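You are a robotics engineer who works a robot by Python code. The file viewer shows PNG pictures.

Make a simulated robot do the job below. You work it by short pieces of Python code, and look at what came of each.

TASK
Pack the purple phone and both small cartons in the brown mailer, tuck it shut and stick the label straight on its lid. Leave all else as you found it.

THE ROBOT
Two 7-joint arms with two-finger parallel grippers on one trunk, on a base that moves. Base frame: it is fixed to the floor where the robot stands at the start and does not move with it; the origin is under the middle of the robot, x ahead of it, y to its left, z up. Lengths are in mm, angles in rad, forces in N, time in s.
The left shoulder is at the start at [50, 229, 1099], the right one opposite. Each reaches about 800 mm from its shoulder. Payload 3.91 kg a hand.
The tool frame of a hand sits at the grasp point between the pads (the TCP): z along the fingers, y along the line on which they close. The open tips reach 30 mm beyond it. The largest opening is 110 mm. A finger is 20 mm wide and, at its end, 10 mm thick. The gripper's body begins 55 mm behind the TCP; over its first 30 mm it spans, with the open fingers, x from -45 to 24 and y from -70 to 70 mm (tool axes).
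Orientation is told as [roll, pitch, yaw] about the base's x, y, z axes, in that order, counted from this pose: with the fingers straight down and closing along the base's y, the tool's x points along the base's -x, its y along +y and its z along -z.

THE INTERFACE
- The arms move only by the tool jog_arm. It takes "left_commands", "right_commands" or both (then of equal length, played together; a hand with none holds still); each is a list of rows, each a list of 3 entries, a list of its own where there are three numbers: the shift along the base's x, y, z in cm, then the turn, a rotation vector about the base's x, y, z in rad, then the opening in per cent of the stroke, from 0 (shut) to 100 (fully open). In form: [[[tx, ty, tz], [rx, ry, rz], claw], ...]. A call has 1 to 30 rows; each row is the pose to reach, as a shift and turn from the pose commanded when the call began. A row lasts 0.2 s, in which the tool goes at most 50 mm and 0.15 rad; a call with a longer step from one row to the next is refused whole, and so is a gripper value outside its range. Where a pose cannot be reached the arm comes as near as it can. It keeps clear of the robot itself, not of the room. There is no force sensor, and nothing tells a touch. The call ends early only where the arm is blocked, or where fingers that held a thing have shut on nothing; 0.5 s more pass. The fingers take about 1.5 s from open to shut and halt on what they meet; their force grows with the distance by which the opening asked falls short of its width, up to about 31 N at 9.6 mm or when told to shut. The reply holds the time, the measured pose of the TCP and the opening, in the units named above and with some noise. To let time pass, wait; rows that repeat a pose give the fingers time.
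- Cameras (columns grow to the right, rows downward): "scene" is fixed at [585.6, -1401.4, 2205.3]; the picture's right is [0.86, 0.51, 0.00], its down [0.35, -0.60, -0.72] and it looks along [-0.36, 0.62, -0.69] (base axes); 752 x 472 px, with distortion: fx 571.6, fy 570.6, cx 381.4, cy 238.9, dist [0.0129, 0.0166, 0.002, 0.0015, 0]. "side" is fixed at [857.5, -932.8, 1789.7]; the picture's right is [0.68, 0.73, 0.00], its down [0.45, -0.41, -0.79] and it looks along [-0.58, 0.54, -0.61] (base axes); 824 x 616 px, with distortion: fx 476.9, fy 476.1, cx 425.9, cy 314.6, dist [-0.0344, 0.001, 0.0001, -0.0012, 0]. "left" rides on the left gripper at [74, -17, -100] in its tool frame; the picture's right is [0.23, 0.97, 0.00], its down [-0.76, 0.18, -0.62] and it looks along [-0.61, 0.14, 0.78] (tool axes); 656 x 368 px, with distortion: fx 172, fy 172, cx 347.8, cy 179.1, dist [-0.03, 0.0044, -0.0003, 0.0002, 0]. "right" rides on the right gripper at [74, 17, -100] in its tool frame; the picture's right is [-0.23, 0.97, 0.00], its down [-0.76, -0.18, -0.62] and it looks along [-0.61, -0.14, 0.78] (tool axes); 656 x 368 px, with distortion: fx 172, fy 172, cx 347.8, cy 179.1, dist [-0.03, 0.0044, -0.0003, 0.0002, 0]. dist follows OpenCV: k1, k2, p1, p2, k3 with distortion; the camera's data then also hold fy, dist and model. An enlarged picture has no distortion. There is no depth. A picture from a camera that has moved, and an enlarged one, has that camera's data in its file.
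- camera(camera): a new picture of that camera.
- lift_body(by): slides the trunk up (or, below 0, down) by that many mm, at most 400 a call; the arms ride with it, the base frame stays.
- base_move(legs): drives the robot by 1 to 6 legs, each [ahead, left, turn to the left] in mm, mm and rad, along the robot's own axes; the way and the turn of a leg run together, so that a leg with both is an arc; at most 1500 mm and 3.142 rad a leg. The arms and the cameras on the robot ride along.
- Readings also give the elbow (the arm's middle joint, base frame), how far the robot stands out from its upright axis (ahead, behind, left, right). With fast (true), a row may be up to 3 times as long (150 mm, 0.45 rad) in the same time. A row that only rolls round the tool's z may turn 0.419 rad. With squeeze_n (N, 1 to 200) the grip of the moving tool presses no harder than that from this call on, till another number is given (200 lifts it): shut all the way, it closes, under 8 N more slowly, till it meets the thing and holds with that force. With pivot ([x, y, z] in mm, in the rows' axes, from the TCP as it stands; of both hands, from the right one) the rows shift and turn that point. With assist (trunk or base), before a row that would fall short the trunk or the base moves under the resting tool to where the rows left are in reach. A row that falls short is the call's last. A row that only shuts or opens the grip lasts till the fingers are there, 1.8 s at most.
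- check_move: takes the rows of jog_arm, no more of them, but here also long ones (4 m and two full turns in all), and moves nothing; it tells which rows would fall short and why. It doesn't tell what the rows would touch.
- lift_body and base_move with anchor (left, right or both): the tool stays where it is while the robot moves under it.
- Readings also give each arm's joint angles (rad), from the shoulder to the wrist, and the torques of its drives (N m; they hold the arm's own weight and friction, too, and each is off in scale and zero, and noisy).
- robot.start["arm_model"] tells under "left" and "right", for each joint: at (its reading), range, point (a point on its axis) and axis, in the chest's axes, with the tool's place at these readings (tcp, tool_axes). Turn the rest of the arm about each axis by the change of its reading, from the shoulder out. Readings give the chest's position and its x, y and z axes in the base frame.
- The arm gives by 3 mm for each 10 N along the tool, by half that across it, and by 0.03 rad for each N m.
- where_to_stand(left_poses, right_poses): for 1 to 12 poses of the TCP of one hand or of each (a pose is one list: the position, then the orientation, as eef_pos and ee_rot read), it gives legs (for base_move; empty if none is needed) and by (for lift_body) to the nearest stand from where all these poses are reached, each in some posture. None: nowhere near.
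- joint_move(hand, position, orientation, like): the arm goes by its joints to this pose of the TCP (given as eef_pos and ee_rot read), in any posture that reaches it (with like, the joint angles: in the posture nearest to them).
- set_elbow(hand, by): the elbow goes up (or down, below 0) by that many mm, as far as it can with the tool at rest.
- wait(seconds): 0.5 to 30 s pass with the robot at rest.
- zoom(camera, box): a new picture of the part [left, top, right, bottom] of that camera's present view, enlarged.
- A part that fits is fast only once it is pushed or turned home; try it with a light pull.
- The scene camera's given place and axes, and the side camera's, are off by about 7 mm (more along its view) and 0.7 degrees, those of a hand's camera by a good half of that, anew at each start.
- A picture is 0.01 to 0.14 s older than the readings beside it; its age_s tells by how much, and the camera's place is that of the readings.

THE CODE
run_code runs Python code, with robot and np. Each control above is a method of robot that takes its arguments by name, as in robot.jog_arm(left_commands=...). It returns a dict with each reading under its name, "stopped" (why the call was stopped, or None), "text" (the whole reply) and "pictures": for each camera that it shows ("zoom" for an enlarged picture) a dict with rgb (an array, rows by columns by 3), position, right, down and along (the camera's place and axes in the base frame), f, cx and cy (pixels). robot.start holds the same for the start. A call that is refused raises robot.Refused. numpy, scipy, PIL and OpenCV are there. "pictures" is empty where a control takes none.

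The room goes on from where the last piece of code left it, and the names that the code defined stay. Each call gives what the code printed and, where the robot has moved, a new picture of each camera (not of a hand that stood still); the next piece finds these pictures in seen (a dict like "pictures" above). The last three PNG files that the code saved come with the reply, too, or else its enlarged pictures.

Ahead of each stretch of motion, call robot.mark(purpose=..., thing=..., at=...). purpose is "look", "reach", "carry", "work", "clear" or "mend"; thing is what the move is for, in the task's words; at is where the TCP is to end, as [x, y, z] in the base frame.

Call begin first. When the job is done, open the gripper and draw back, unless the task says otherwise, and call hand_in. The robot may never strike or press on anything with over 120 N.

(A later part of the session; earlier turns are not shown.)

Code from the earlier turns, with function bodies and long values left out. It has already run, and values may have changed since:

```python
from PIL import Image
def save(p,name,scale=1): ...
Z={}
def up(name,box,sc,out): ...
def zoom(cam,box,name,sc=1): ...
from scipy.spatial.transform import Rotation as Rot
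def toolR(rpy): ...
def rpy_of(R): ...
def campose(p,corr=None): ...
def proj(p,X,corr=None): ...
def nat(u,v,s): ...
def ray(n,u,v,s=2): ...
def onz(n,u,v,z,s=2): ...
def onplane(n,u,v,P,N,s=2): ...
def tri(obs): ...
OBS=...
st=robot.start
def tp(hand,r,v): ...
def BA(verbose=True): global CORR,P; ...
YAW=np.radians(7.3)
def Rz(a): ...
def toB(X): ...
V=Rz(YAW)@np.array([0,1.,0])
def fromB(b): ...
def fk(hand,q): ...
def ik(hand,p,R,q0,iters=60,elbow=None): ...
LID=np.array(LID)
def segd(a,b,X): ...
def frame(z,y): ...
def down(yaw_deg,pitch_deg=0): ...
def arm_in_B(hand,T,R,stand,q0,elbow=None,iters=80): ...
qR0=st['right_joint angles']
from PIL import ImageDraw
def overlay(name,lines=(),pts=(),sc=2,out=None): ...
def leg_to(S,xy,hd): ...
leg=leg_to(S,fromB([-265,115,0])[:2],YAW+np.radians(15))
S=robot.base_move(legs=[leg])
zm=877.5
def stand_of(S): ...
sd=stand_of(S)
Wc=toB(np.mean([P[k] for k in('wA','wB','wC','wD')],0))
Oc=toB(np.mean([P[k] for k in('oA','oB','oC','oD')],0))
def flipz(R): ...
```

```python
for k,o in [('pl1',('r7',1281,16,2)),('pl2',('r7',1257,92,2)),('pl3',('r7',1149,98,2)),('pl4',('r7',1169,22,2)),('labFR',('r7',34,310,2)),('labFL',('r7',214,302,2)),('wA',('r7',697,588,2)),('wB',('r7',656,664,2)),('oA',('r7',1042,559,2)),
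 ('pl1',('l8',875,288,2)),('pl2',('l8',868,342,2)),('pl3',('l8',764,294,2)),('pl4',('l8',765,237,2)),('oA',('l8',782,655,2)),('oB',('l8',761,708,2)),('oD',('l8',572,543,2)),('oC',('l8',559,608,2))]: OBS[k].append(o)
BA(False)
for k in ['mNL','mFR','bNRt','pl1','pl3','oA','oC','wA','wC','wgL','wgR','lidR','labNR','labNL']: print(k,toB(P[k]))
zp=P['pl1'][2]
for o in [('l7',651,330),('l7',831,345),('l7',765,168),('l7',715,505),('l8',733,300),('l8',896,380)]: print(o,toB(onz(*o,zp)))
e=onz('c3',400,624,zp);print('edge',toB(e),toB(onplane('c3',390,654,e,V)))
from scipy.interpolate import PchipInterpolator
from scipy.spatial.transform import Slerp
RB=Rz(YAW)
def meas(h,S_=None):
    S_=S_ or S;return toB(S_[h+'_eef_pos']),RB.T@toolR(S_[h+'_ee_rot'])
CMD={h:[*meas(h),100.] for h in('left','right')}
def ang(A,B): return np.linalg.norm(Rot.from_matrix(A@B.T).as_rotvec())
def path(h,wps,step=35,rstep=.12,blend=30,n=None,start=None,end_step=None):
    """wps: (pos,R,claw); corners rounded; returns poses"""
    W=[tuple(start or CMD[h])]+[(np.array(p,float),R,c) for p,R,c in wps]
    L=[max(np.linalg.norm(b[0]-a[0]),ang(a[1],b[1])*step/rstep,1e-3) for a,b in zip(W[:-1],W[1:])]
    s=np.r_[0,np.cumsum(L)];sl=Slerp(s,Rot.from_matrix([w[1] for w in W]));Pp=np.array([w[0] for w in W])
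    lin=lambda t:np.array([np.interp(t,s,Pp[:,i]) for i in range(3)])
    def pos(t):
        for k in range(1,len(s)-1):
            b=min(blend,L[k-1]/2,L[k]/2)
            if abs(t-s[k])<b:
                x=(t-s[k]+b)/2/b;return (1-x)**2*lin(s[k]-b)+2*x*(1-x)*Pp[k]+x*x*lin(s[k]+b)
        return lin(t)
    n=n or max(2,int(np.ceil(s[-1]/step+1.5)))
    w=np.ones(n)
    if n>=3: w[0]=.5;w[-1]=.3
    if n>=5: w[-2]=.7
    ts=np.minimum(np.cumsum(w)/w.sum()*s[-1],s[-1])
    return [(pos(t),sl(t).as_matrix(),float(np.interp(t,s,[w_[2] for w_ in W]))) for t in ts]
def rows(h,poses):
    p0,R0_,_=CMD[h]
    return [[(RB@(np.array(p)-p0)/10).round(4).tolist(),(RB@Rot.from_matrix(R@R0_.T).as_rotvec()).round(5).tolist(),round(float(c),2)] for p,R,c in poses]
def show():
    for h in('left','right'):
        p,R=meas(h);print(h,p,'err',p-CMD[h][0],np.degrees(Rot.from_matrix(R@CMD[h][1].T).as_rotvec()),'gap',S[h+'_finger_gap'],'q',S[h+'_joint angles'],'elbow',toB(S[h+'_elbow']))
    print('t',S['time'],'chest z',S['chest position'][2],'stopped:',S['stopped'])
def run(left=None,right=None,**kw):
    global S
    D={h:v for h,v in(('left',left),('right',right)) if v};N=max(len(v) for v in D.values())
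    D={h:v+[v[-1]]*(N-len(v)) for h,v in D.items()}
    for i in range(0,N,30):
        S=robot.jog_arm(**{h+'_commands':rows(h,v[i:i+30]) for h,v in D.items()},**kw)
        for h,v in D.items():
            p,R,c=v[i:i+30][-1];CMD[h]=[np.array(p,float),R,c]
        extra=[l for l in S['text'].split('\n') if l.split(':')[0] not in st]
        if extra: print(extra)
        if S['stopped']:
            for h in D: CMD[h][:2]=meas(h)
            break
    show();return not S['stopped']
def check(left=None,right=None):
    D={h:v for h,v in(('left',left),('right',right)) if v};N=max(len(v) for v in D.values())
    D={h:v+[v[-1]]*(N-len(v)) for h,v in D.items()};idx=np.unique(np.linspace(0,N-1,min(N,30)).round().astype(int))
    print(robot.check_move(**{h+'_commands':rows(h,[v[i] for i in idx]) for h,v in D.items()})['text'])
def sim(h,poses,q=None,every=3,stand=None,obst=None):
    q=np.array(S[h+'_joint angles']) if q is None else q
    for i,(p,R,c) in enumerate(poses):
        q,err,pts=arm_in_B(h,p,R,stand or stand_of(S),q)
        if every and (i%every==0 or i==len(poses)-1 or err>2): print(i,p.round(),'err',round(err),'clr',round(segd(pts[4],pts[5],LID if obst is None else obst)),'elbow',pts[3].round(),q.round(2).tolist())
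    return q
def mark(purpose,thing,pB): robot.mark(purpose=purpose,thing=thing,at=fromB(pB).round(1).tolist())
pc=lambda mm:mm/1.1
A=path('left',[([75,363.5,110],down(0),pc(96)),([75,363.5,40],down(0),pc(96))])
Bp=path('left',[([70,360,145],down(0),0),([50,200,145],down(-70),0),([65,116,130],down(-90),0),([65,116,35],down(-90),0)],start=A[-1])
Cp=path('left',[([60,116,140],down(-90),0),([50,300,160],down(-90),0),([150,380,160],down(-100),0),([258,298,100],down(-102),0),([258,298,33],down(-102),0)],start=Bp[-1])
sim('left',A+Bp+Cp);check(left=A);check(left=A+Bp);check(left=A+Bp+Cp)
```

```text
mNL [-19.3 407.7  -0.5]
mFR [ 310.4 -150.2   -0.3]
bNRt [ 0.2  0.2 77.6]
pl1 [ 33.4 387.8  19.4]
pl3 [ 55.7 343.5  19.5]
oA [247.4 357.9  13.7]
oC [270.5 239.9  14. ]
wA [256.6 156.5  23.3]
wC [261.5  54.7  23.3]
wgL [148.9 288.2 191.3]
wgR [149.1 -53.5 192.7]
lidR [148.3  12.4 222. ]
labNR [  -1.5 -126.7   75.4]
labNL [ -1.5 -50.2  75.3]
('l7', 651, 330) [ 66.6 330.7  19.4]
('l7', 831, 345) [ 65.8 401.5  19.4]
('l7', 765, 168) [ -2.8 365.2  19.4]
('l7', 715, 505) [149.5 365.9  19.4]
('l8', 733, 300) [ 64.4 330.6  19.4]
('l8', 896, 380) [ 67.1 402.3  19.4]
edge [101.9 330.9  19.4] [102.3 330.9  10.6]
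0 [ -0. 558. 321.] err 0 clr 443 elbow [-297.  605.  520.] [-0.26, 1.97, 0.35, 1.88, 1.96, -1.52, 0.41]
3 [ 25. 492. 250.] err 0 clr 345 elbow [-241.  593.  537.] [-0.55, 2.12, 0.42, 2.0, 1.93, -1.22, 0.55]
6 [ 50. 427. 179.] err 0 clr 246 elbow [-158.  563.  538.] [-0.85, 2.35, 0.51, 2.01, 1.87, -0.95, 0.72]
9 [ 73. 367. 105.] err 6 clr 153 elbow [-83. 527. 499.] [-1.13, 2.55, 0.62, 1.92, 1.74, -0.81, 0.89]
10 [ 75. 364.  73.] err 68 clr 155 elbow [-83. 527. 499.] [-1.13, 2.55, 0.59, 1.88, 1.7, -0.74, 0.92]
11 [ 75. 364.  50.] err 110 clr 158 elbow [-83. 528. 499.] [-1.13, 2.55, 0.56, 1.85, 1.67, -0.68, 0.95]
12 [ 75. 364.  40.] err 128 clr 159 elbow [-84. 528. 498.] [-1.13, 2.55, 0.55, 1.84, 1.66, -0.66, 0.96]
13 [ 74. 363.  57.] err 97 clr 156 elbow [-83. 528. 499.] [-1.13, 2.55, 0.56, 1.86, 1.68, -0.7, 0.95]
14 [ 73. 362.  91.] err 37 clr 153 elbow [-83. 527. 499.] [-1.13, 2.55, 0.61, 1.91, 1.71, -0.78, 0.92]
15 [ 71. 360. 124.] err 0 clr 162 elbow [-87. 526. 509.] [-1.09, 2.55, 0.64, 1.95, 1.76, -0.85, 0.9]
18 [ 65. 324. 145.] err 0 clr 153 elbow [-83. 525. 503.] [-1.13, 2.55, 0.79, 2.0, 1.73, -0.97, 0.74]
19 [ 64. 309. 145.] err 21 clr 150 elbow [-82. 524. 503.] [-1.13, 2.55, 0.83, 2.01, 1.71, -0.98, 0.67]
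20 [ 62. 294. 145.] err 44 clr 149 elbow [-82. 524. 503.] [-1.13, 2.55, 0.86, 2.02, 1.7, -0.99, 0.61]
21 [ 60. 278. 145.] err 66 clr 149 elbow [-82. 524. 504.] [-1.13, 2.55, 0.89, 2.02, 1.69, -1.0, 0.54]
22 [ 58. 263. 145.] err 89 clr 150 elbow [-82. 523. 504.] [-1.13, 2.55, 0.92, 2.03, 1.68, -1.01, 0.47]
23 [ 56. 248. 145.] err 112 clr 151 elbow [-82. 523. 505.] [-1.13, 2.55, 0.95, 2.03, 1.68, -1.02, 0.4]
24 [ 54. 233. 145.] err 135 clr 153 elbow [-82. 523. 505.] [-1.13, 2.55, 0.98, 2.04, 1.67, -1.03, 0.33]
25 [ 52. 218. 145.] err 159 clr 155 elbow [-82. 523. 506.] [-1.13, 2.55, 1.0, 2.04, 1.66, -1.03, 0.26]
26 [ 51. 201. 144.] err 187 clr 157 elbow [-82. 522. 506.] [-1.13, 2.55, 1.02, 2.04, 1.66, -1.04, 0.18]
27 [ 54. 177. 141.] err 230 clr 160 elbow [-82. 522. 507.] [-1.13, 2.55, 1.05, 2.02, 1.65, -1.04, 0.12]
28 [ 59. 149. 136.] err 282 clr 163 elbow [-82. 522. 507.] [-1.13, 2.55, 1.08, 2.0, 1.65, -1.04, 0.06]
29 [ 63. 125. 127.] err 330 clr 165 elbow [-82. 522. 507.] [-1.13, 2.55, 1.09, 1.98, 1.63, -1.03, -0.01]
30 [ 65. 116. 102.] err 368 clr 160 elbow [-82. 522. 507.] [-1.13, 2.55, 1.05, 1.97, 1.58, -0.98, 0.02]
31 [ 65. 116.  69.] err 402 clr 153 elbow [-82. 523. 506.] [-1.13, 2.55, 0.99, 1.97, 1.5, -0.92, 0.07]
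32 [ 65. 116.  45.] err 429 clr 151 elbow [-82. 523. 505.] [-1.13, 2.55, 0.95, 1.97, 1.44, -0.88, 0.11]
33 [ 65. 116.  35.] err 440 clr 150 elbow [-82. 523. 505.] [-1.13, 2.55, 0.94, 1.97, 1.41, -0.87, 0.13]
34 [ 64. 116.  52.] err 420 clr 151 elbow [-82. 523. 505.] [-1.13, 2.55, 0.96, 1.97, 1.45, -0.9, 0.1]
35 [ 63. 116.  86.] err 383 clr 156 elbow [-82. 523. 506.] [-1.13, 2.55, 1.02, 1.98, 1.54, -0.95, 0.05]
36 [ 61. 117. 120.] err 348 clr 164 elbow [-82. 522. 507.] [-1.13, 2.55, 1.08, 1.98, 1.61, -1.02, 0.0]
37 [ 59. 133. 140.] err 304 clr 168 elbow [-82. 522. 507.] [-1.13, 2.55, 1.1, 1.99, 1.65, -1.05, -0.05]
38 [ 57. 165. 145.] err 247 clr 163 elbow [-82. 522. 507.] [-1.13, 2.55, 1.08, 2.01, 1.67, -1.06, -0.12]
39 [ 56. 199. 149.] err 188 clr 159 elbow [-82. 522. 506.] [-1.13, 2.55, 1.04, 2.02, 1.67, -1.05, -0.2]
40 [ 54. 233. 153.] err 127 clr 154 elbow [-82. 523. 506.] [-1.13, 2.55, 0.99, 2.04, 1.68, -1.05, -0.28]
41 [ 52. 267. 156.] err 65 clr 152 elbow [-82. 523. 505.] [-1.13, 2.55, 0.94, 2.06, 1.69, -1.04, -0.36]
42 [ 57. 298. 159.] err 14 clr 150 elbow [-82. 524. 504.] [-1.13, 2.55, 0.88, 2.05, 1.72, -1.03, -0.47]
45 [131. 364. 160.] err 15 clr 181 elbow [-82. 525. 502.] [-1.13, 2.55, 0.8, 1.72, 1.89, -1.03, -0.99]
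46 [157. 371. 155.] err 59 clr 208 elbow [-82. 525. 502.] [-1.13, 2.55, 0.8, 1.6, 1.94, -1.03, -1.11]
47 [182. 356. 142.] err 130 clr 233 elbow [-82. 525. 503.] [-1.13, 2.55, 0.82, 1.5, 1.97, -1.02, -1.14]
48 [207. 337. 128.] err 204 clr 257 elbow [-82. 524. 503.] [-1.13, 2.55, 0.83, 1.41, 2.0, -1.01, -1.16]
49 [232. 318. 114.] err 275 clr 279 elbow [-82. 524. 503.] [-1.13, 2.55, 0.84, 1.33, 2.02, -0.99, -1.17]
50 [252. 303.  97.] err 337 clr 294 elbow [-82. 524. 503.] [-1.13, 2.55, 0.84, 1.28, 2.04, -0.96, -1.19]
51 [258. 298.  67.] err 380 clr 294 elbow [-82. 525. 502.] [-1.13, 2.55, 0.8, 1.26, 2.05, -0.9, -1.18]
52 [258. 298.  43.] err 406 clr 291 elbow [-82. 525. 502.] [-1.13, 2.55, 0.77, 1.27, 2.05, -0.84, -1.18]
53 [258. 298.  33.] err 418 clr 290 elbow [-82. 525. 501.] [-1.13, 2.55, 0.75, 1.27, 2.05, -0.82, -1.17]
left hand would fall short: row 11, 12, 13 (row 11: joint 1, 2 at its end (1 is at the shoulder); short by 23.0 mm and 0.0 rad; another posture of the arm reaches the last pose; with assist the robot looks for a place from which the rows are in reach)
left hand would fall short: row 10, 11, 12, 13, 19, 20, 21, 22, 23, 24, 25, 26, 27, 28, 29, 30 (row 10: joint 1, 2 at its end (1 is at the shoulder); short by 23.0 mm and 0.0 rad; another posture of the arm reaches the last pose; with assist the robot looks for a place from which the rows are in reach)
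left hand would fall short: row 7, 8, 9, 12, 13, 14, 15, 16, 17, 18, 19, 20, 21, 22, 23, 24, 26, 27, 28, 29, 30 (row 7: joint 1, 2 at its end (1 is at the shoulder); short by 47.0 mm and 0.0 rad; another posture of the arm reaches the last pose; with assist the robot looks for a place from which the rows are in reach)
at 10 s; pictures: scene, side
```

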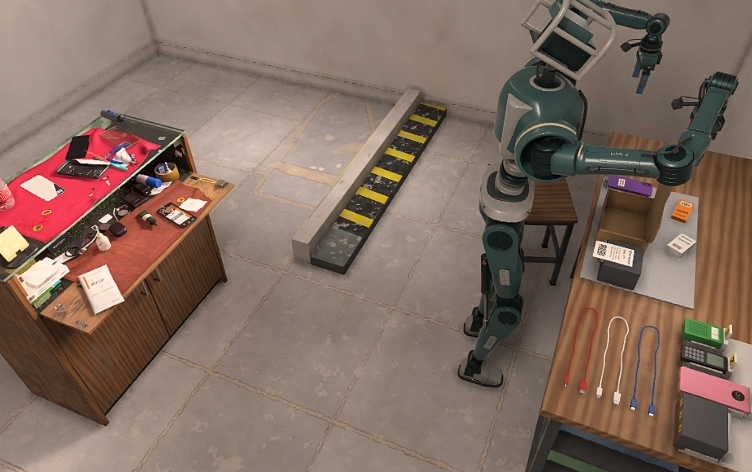

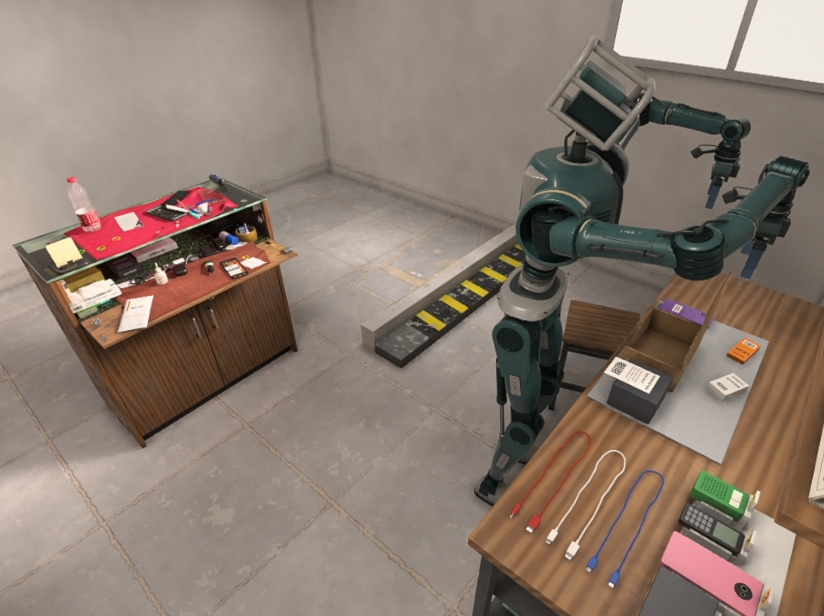

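```python
def jpath(h,q0,q1,stand=None,n=8):
    u0,v0,hd,hh=stand or stand_of(S);Rc=Rz(np.radians(hd));c=np.array([u0,v0,1099.8+hh-zm])
    for t in np.linspace(0,1,n+1):
        p,R,pts,_=fk(h,np.array(q0)*(1-t)+np.array(q1)*t);print(round(t,2),(Rc@p+c).round(),(Rc@R)[:,2].round(2).tolist(),'elbow',(Rc@pts[3]+c).round())
pre=np.array([74,365.5,115.])
for q0 in ([0.9,0.9,1.2,1.8,1.96,-1.5,1.0],):
    q,err,pts=arm_in_B('left',pre,down(0),sd,q0);print(q.round(2).tolist(),err,pts[3]);jpath('left',S['left_joint angles'],q)
qpre=q
sim('left',A[-3:]+Bp+Cp,q=qpre,every=5)
```

```text
[0.6, 0.6, -0.64, 1.93, 0.89, -1.99, 0.6] 0.03831159712169026 [-164.9  511.5  195.2]
0.0 [ -4. 568. 332.] [-0.0, -0.0, -1.0] elbow [-302.  605.  518.]
0.12 [-26. 596. 293.] [-0.02, -0.02, -1.0] elbow [-323.  619.  471.]
0.25 [-40. 604. 248.] [-0.04, -0.05, -1.0] elbow [-332.  625.  419.]
0.38 [-42. 595. 203.] [-0.07, -0.08, -0.99] elbow [-329.  624.  366.]
0.5 [-32. 570. 162.] [-0.09, -0.1, -0.99] elbow [-313.  615.  316.]
0.62 [-12. 532. 130.] [-0.1, -0.1, -0.99] elbow [-287.  599.  271.]
0.75 [ 14. 484. 111.] [-0.09, -0.09, -0.99] elbow [-251.  576.  235.]
0.88 [ 45. 427. 106.] [-0.06, -0.05, -1.0] elbow [-210.  547.  209.]
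1.0 [ 74. 365. 115.] [0.0, -0.0, -1.0] elbow [-165.  511.  195.]
0 [ 75. 364.  73.] err 0 clr 128 elbow [-177.  508.  185.] [0.54, 0.6, -0.68, 1.87, 0.82, -1.88, 0.57]
5 [ 71. 360. 124.] err 0 clr 162 elbow [-161.  517.  203.] [0.64, 0.62, -0.67, 1.95, 0.94, -1.99, 0.65]
10 [ 62. 294. 145.] err 0 clr 133 elbow [-120.  505.  223.] [0.8, 0.56, -0.89, 2.01, 1.04, -1.99, 0.41]
15 [ 52. 218. 145.] err 0 clr 108 elbow [-81. 464. 227.] [0.89, 0.39, -1.07, 2.0, 1.05, -1.97, 0.05]
20 [ 65. 116. 102.] err 0 clr 84 elbow [-45. 388. 226.] [0.95, 0.13, -1.28, 1.74, 0.98, -1.83, -0.33]
25 [ 63. 116.  86.] err 0 clr 87 elbow [-50. 389. 220.] [0.92, 0.14, -1.3, 1.73, 0.95, -1.8, -0.34]
30 [ 54. 233. 153.] err 0 clr 113 elbow [-80. 485. 248.] [0.97, 0.46, -1.11, 2.01, 1.13, -1.92, -0.42]
35 [131. 364. 160.] err 0 clr 172 elbow [-106.  538.  285.] [1.05, 0.67, -1.03, 1.72, 1.19, -1.81, -1.02]
40 [252. 303.  97.] err 0 clr 111 elbow [-23. 424. 286.] [1.16, 0.23, -1.15, 0.99, 1.06, -1.6, -1.31]
43 [258. 298.  33.] err 0 clr 68 elbow [-22. 397. 268.] [1.1, 0.14, -1.18, 0.8, 1.02, -1.46, -1.38]
at 10 s; pictures: none, as the robot has not moved
```

```python
q,err,pts=arm_in_B('left',pre,down(0),sd,[0.95,0.9,-1.15,1.93,1.4,-1.7,0.9]);print(q.round(2).tolist(),err,pts[3]);jpath('left',S['left_joint angles'],q,n=6)
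def jmove(h,p,R,like):
    global S
    S=robot.joint_move(hand=h,position=fromB(p).tolist(),orientation=rpy_of(RB@R).tolist(),like=[float(x) for x in like])
    CMD[h][:2]=[np.array(p,float),R] if not S['stopped'] else meas(h)
    print([l for l in S['text'].split('\n') if l.split(':')[0] not in st]);show()
mark('reach','purple phone',pre)
jmove('left',pre,down(0),q)
zoom('left',[240,60,470,230],'l9',2);overlay('l9',pts=list(P.values()),lines=[[fromB(x) for x in [[-1,330,19.4],[150,330,19.4],[150,401.5,19.4],[-1,401.5,19.4],[-1,330,19.4]]]])
```

```text
[1.0, 0.84, -1.18, 1.93, 1.2, -1.65, 0.8] 1.9604876059269396e-05 [-147.4  568.4  288.9]
0.0 [ -4. 568. 332.] [-0.0, -0.0, -1.0] elbow [-302.  605.  518.]
0.17 [-30. 598. 281.] [-0.0, -0.05, -1.0] elbow [-330.  619.  465.]
0.33 [-36. 592. 222.] [-0.02, -0.12, -0.99] elbow [-333.  625.  407.]
0.5 [-21. 556. 169.] [-0.04, -0.17, -0.99] elbow [-312.  623.  352.]
0.67 [  9. 499. 132.] [-0.06, -0.17, -0.98] elbow [-269.  613.  311.]
0.83 [ 43. 432. 115.] [-0.06, -0.12, -0.99] elbow [-211.  595.  288.]
1.0 [ 74. 365. 115.] [-0.0, 0.0, -1.0] elbow [-147.  568.  289.]
[]
left [ 74.8 365.5 116.1] err [ 0.8 -0.   1.1] [-0.2 -0.1 -0.1] gap 110.0 q [0.972, 0.827, -1.15, 1.925, 1.189, -1.663, 0.794] elbow [-147.7  563.6  289. ]
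right [172.6 125.4 372.2] err [-0.1  0.1 -0.1] [0. 0. 0.] gap 110.1 q [1.775, 0.319, -1.342, 1.459, -1.403, 1.88, -1.953] elbow [ 100.1 -150.9  467.7]
t 12.5 chest z 1280.2 stopped: None
at 13 s; pictures: scene, left, side, l9.png
```

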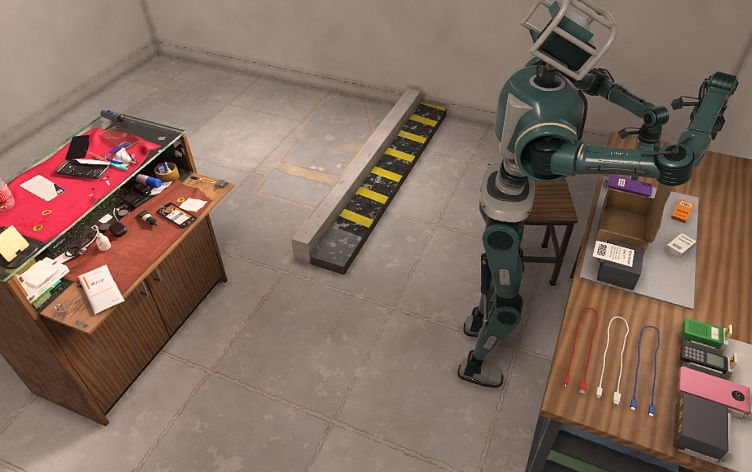

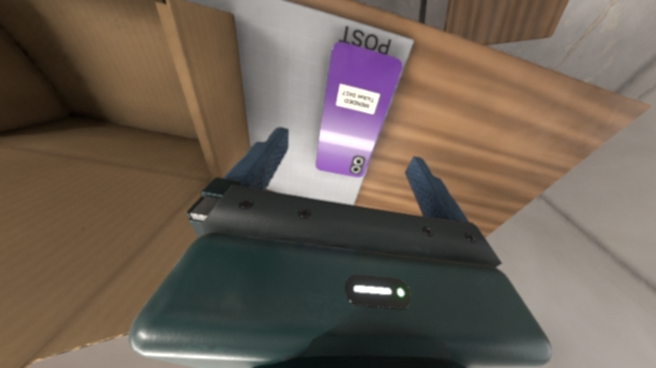

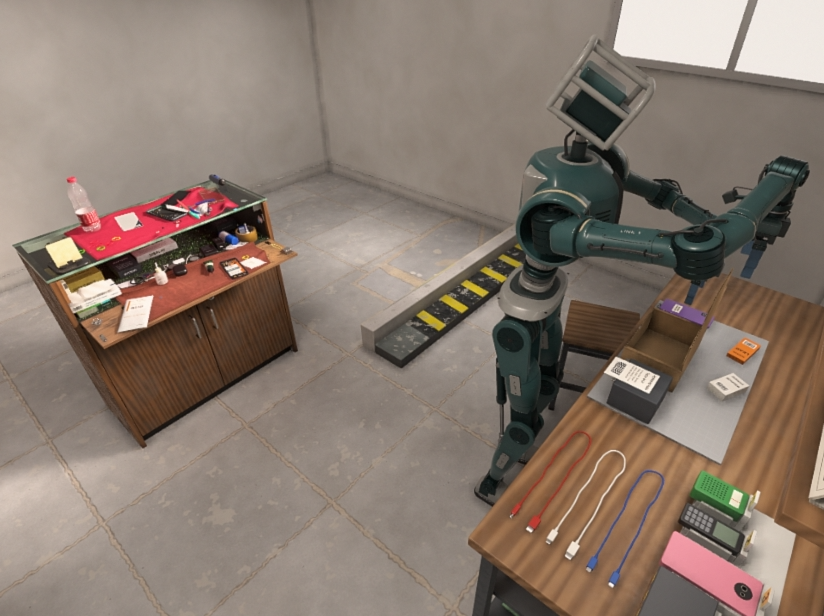

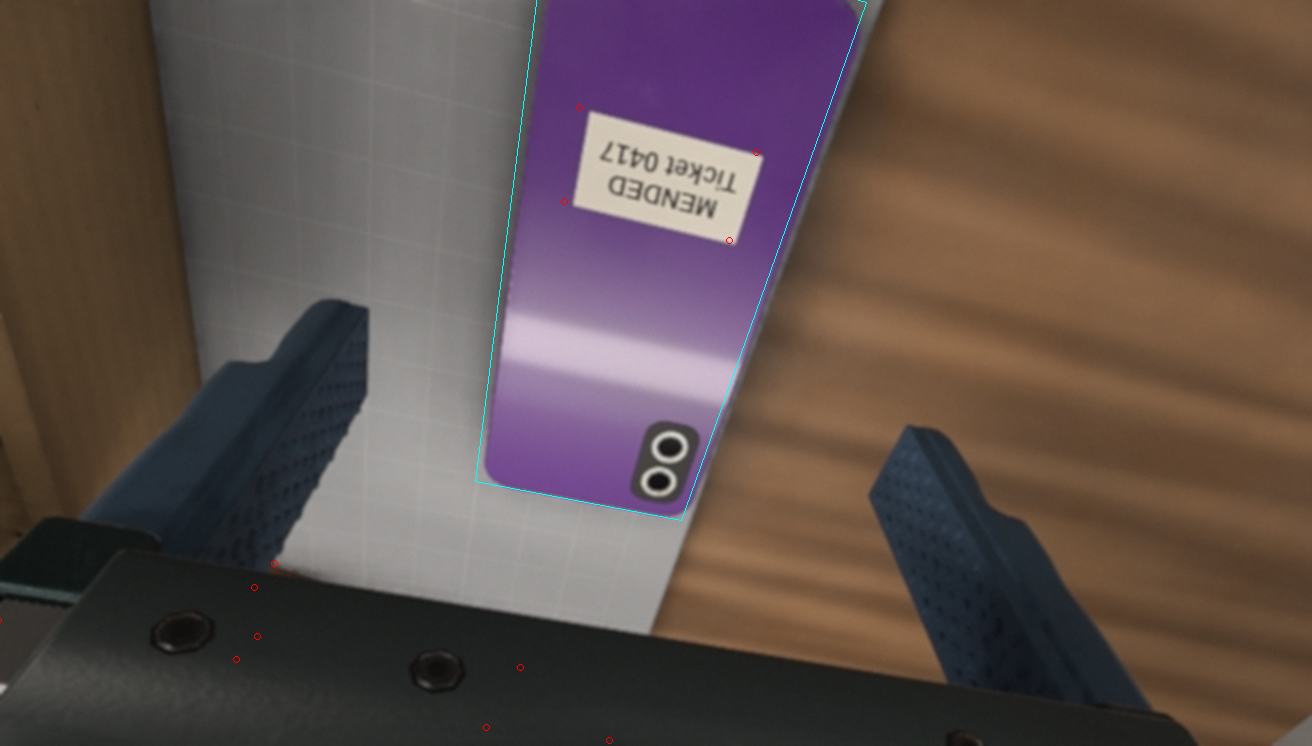

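```python
g=np.array([74.,367,38.5])
mark('reach','purple phone',g)
A=path('left',[(g,down(0),pc(92))])+[(g,down(0),0)]
run(left=A)
zoom('left',[220,0,480,230],'l10',1);zoom('scene',[595,155,675,205],'c8',1)
```

```text
["left joints allow a turn about the tool's z of: [3.84, -2.793]"]
left [ 73.  367.3  39. ] err [-1.   0.3  0.5] [-0.2 -0.2 -0.1] gap 71.2 q [0.852, 0.794, -1.213, 1.812, 1.059, -1.508, 0.742] elbow [-158.2  555.5  254.9]
right [172.7 125.3 372.3] err [0. 0. 0.] [0. 0. 0.] gap 110.1 q [1.775, 0.321, -1.342, 1.459, -1.401, 1.88, -1.953] elbow [ 100.1 -150.9  467.7]
t 14.6 chest z 1280.2 stopped: None
at 15 s; pictures: scene, left, side, l10.png, c8.png
```

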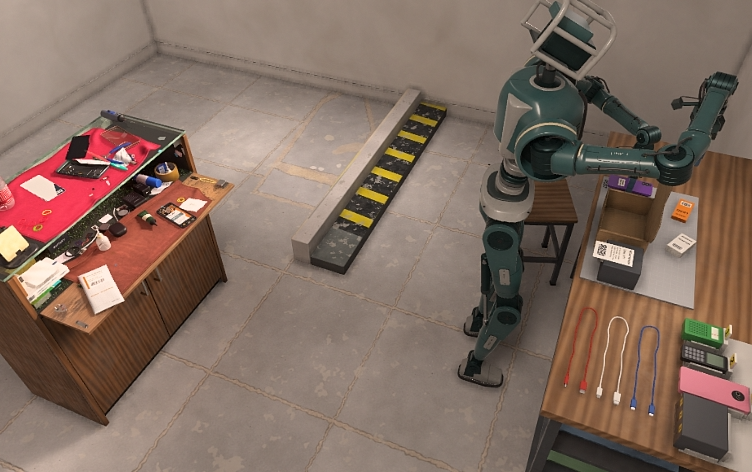

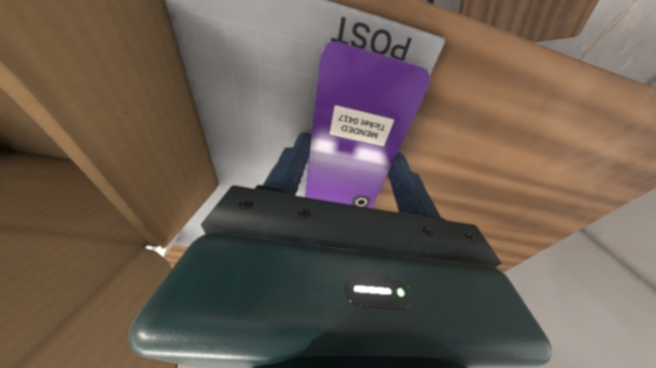

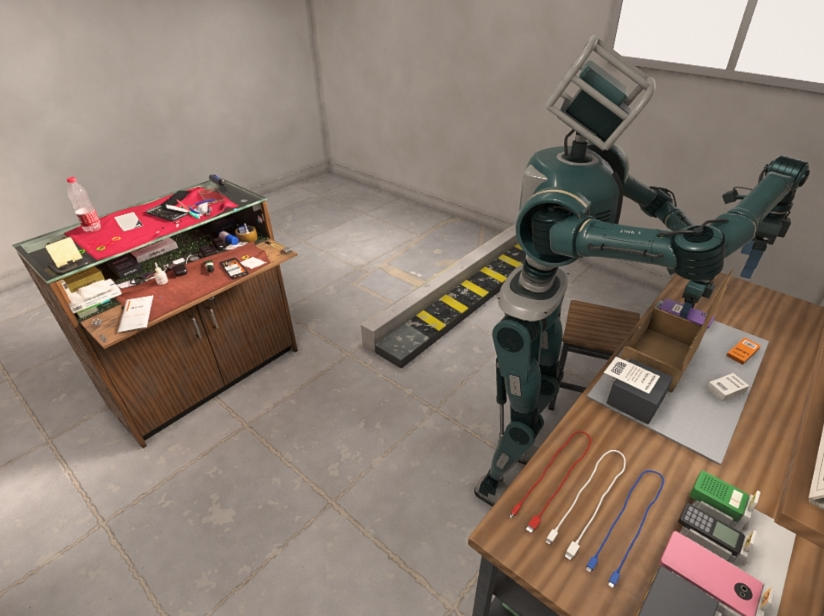

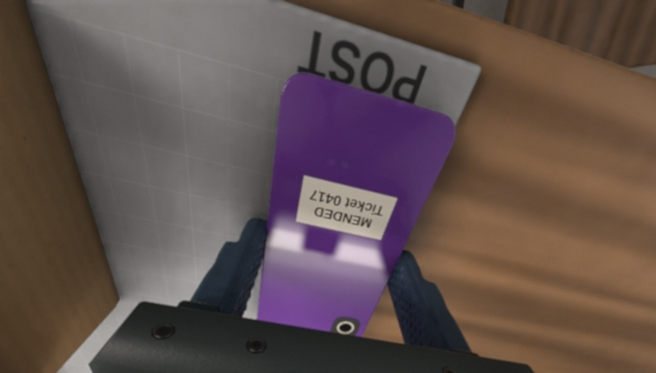

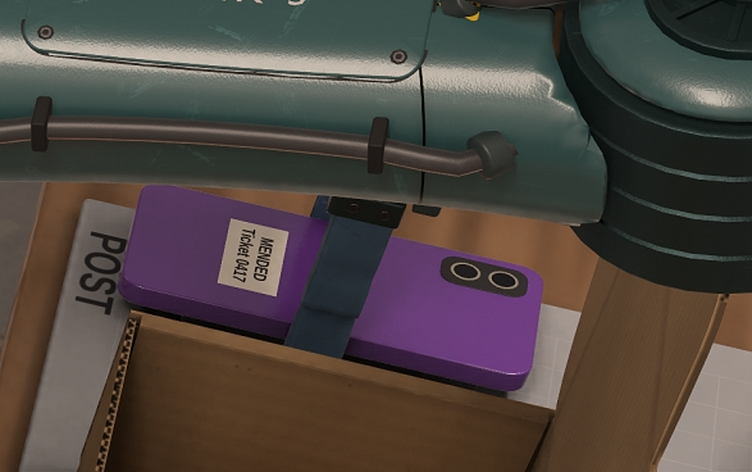

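```python
def boxlines():
    L=[[[0,0,78],[150,0,78],[150,233.5,78],[0,233.5,78],[0,0,78]],[[3,8.5,78],[147,8.5,78],[147,225,78],[3,225,78],[3,8.5,78]]]
    return [[fromB(x) for x in l] for l in L]
t=np.array([63.,117,122])
Bp=path('left',[([58,367,135],down(-10),0),([48,230,138],down(-72),0),([62,117,134],down(-90),0),(t,down(-90),0)],step=38)
check(left=Bp)
mark('carry','purple phone',t)
run(left=Bp)
zoom('left',[150,0,560,230],'l11',2);overlay('l11',lines=boxlines());zoom('side',[600,260,760,400],'s10',1)
```

```text
every row is in reach
["left joints allow a turn about the tool's z of: [3.665, -2.443]", 'stopped in row 5 (left hand): the held thing left the tool; the commanded pose is now the measured one']
left [ 58.1 351.4 134.2] err [0. 0. 0.] [0. 0. 0.] gap 19.1 q [1.021, 0.84, -1.171, 2.016, 1.232, -1.698, 0.586] elbow [-145.4  570.3  292.5]
right [172.6 125.4 372.4] err [-0.1  0.1  0.1] [0. 0. 0.] gap 110.1 q [1.777, 0.319, -1.34, 1.457, -1.401, 1.881, -1.955] elbow [ 100.1 -150.9  467.7]
t 15.9 chest z 1280.2 stopped: stopped in row 5 (left hand): the held thing left the tool; the commanded pose is now the measured one
at 16 s; pictures: scene, left, side, l11.png, s10.png
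```

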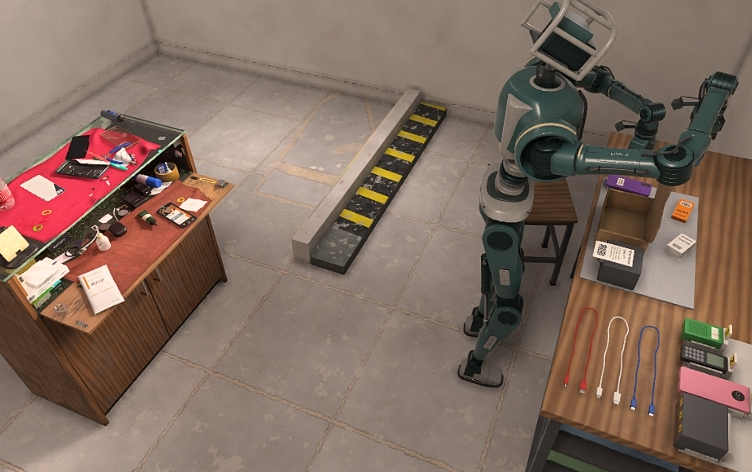

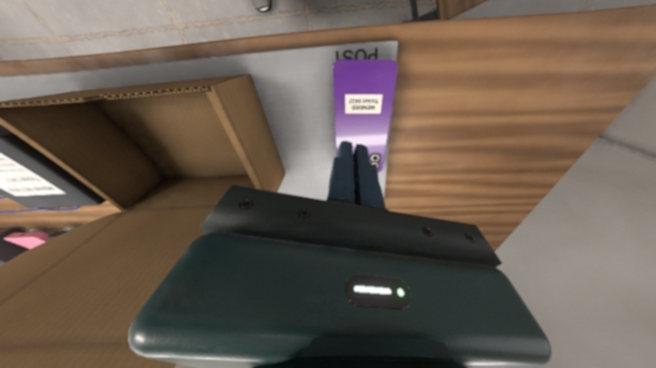

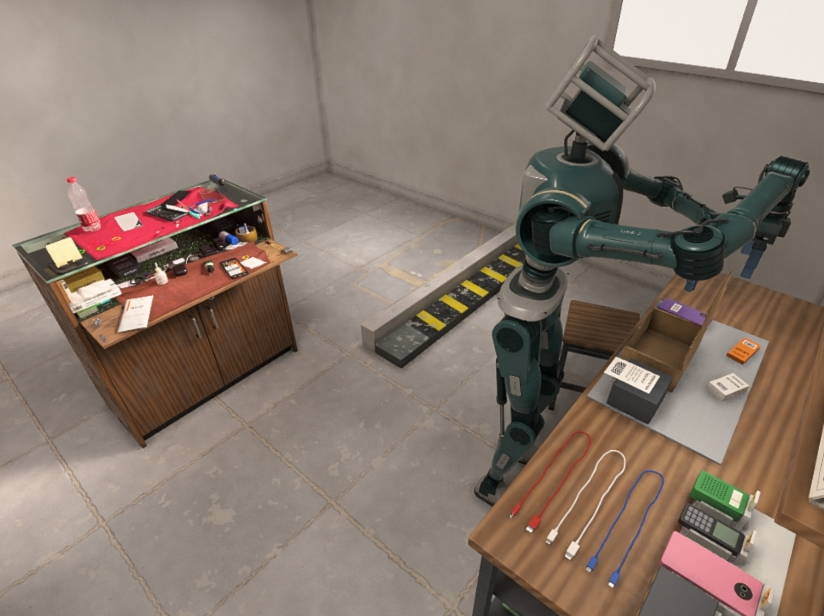

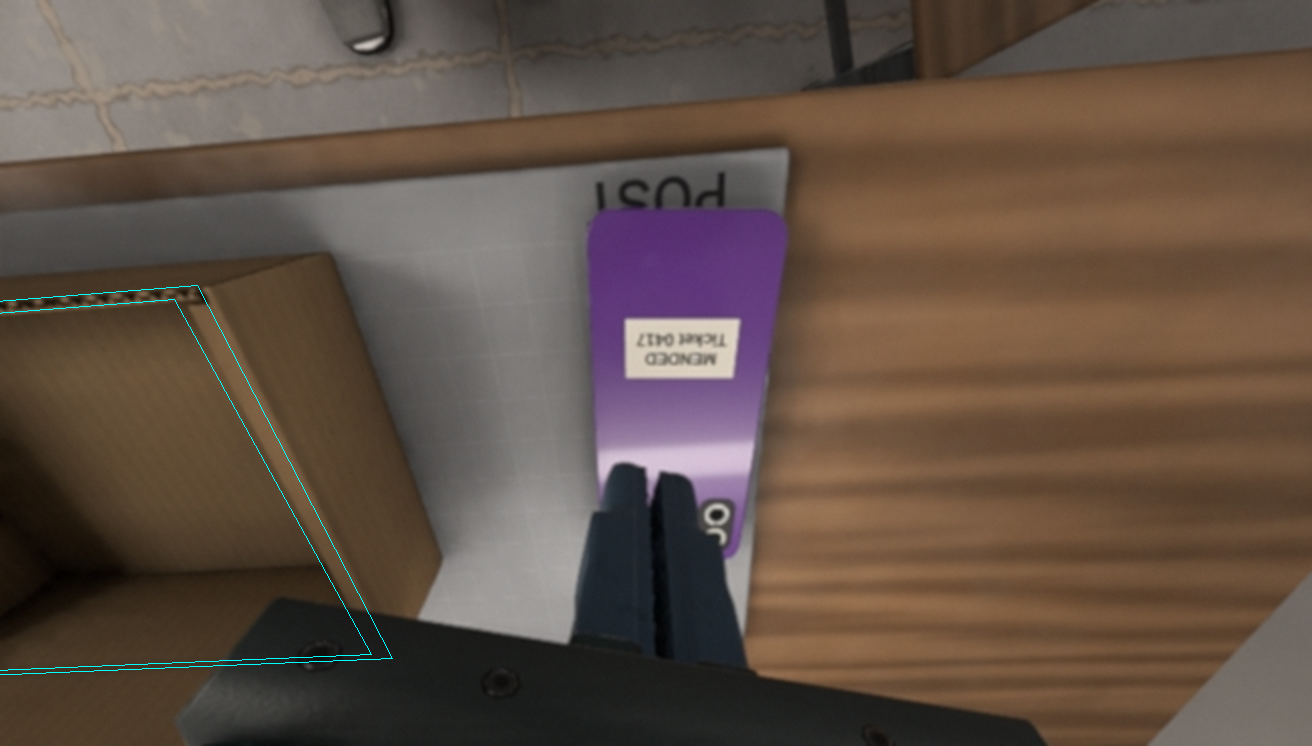

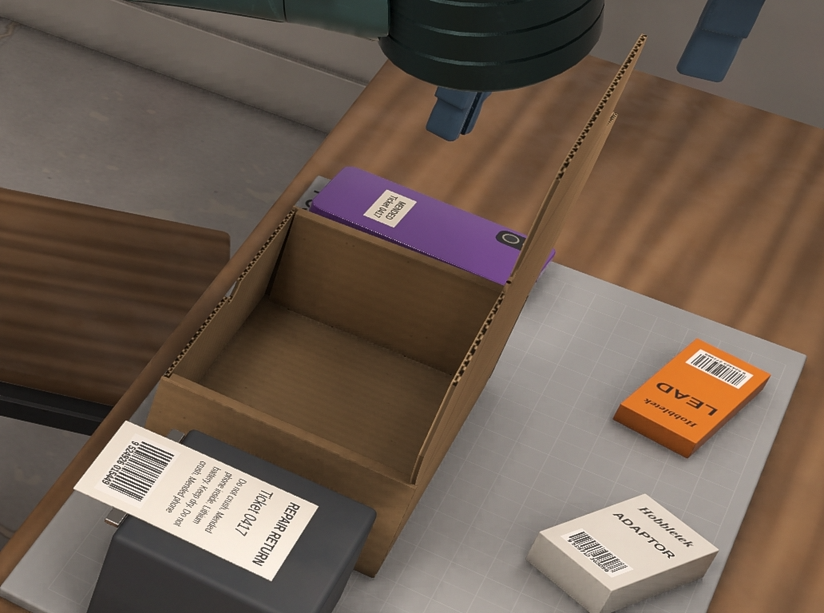

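```python
for n,cs in [('l9',[(764,157),(735,245),(572,206),(590,111)]),('l11',[(741,318),(733,378),(626,378),(625,319)]),('l10',[(397*2,199*2),(381*2,240*2),(296*2,221*2),(304*2,175*2)])]:
  for z in (15,19.4,24):
    q=np.array([toB(onz(n,*c,zm+z)) for c in cs]);d=(q[0]-q[3]+q[1]-q[2])/2
    print(n,z,q.mean(0),round(np.linalg.norm(d),2),round(np.linalg.norm((q[1]-q[0]+q[2]-q[3])/2),2),np.degrees(np.arctan2(-d[0],d[1])).round(1))
print(np.linalg.norm(P['pl1']-P['pl4']),np.linalg.norm(P['pl2']-P['pl3']))
def finger_lines(p,R,gap):
    L=[]
    for s in(1,-1):
        for y in(gap/2,gap/2+10):
            L.append([fromB(p+R@np.array([x,s*y,z])) for x,z in[(10,-30),(10,30),(-10,30),(-10,-30)]])
    return L
FL=finger_lines(np.array([73,367.3,39.]),down(0),71.2)
ph=[[fromB(x) for x in [[-1,331.5,z],[150,331.5,z],[150,403,z],[-1,403,z],[-1,331.5,z]]] for z in(19.4,10.6)]
overlay('l10',lines=FL+ph,sc=3);overlay('c8',lines=FL+ph,sc=2)
zoom('scene',[595,155,675,205],'c9',2)
print(S['text'])
```

```text
l9 15 [ 46.1 368.3  15. ] 45.22 22.82 -0.0
l9 19.4 [ 45.1 367.8  19.4] 44.25 22.33 -0.0
l9 24 [ 44.  367.4  24. ] 43.24 21.81 -0.0
l11 15 [ 43.  369.4  15. ] 45.26 22.94 -3.6
l11 19.4 [ 41.8 369.2  19.4] 44.37 22.49 -3.6
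l11 24 [ 40.5 368.9  24. ] 43.45 22.02 -3.6
l10 15 [ 45.5 369.3  15. ] 44.95 22.3 -0.7
l10 19.4 [ 43.9 368.6  19.4] 43.39 21.53 -0.7
l10 24 [ 42.1 367.9  24. ] 41.77 20.72 -0.7
44.52920023613267 44.52941014574503
time: 15.9
left_eef_pos: [526.2, 459.2, 1011.7]
left_ee_rot: [0.001, -0.002, -0.168]
left_finger_gap: 19.1
left_joint angles: [1.021, 0.84, -1.171, 2.016, 1.232, -1.698, 0.586]
left_joint torques: [15.38, 1.76, 7.18, 0.33, 0.12, -0.11, -0.04]
left_elbow: [296.5, 650.5, 1170.0]
right_eef_pos: [668.5, 249.6, 1249.9]
right_ee_rot: [0.0, -0.001, 0.327]
right_finger_gap: 110.1
right_joint angles: [1.777, 0.319, -1.34, 1.457, -1.401, 1.881, -1.955]
right_joint torques: [14.08, -1.79, 5.21, -0.41, -0.04, -0.03, 0.01]
right_elbow: [631.7, -33.7, 1345.2]
left joints allow a turn about the tool's z of: [3.665, -2.443]
trunk travel left (down, up): [-500.0, 3.0]
robot x, y, heading: [212.5, 148.5, 0.324]
stands out: [513.0, 295.0, 515.0, 374.0]
chest position: [209.7, 149.3, 1280.2]
chest axes: [[0.9473, 0.3202, 0.0001], [-0.3202, 0.9473, -0.0001], [-0.0001, 0.0001, 1.0]]
stopped in row 5 (left hand): the held thing left the tool; the commanded pose is now the measured one
at 16 s; pictures: l10.png, c8.png, c9.png
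```

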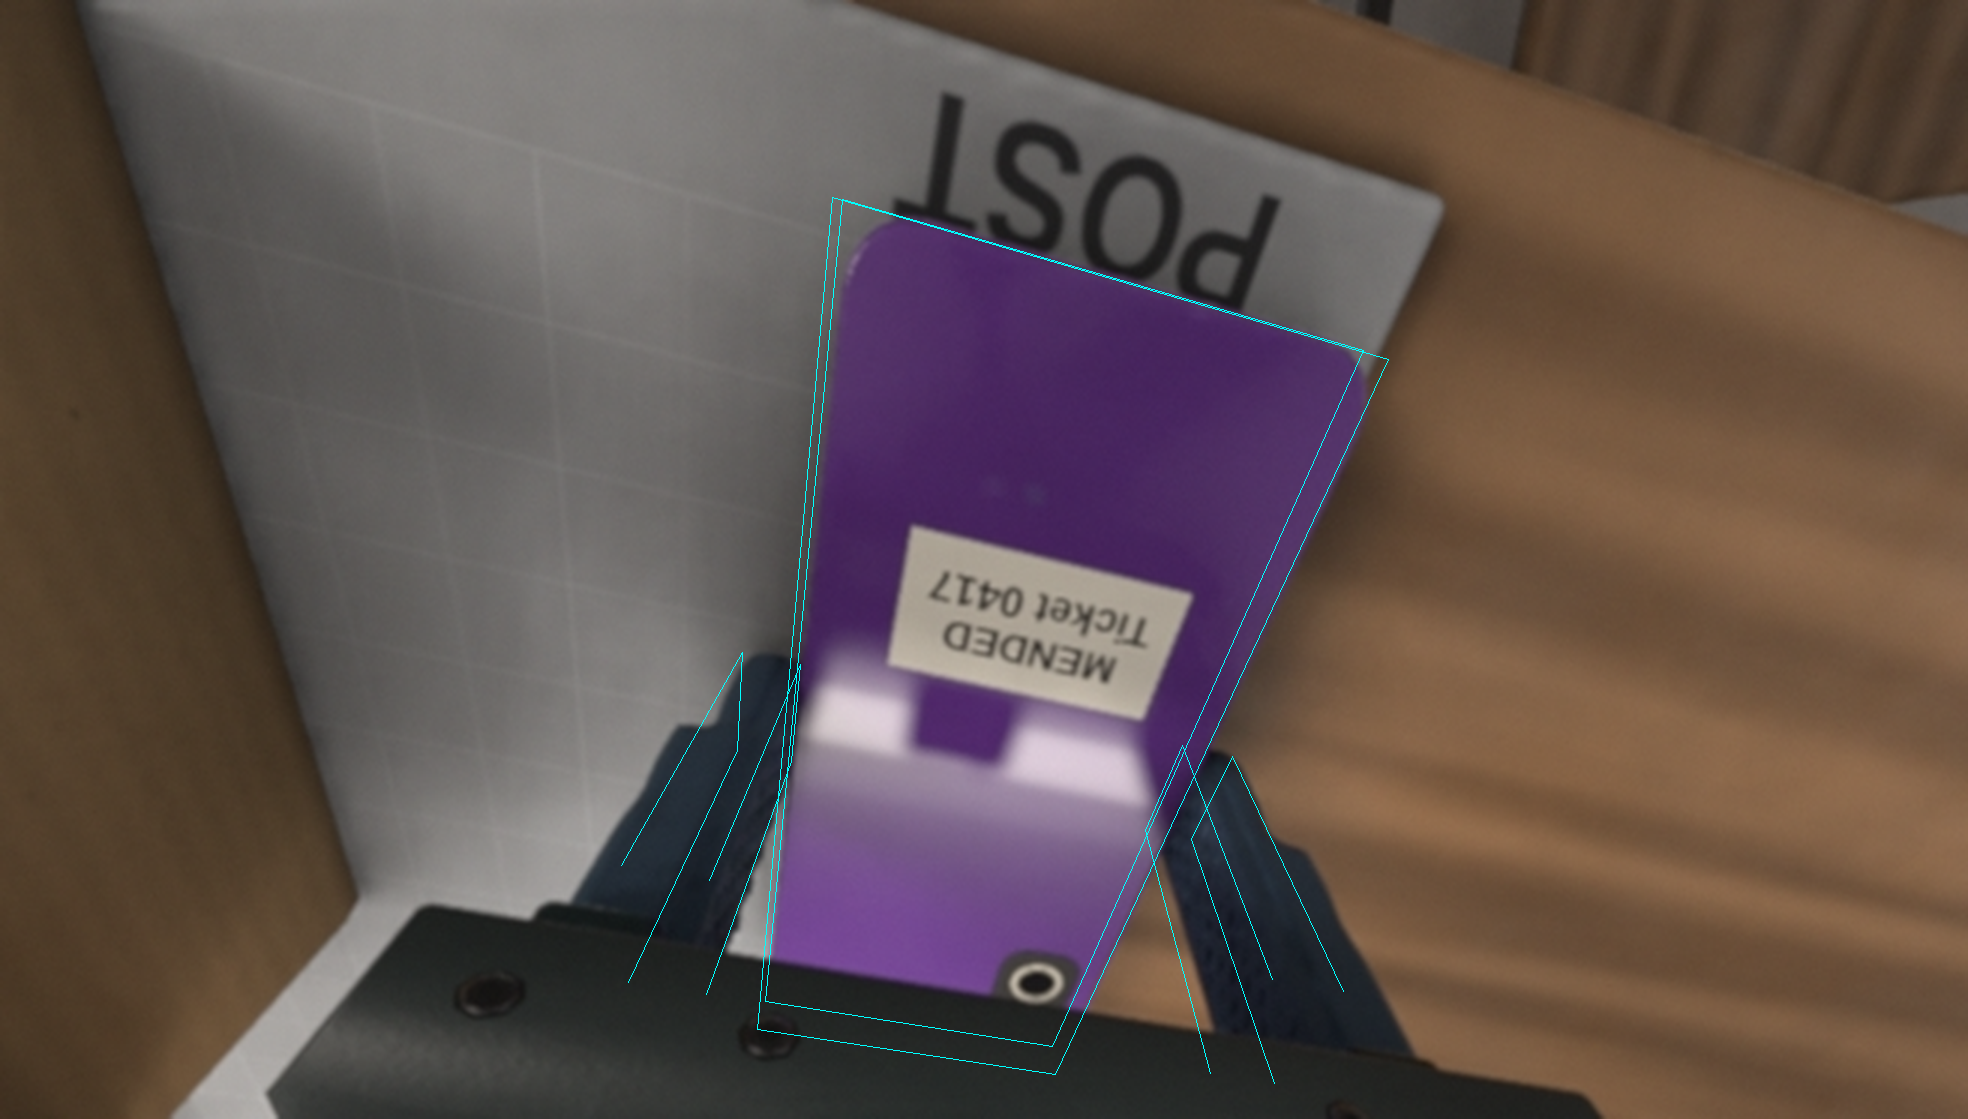

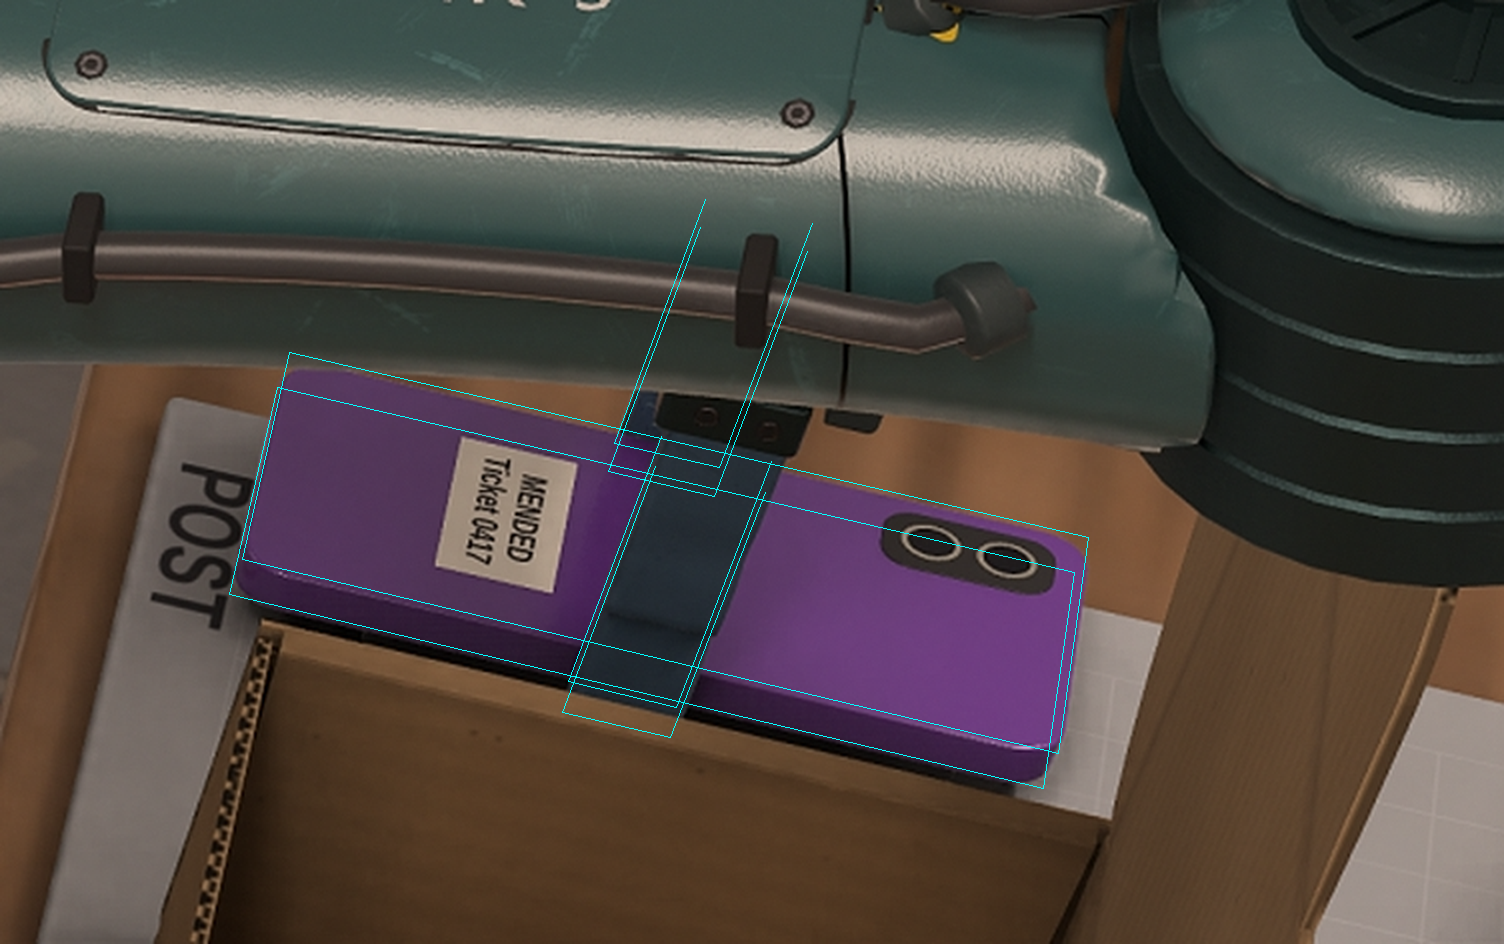

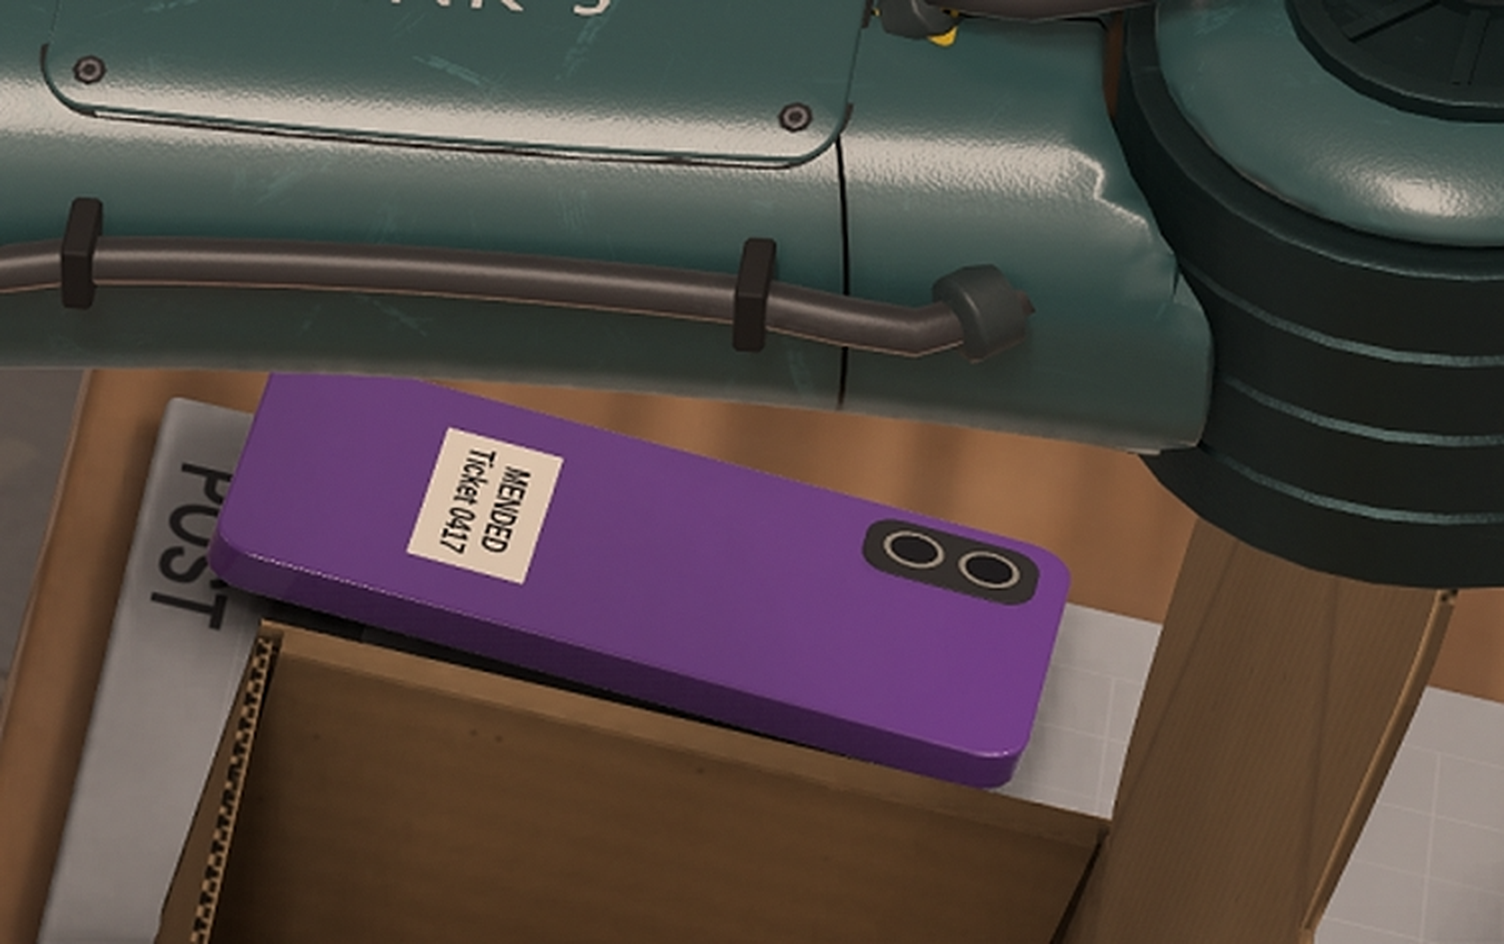

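```python
zoom('left',[310,125,400,215],'l12',2);zoom('side',[670,270,720,310],'s11',1);zoom('right',[400,0,540,110],'r8',2)
```

```text
at 16 s; pictures: l12.png, s11.png, r8.png
```

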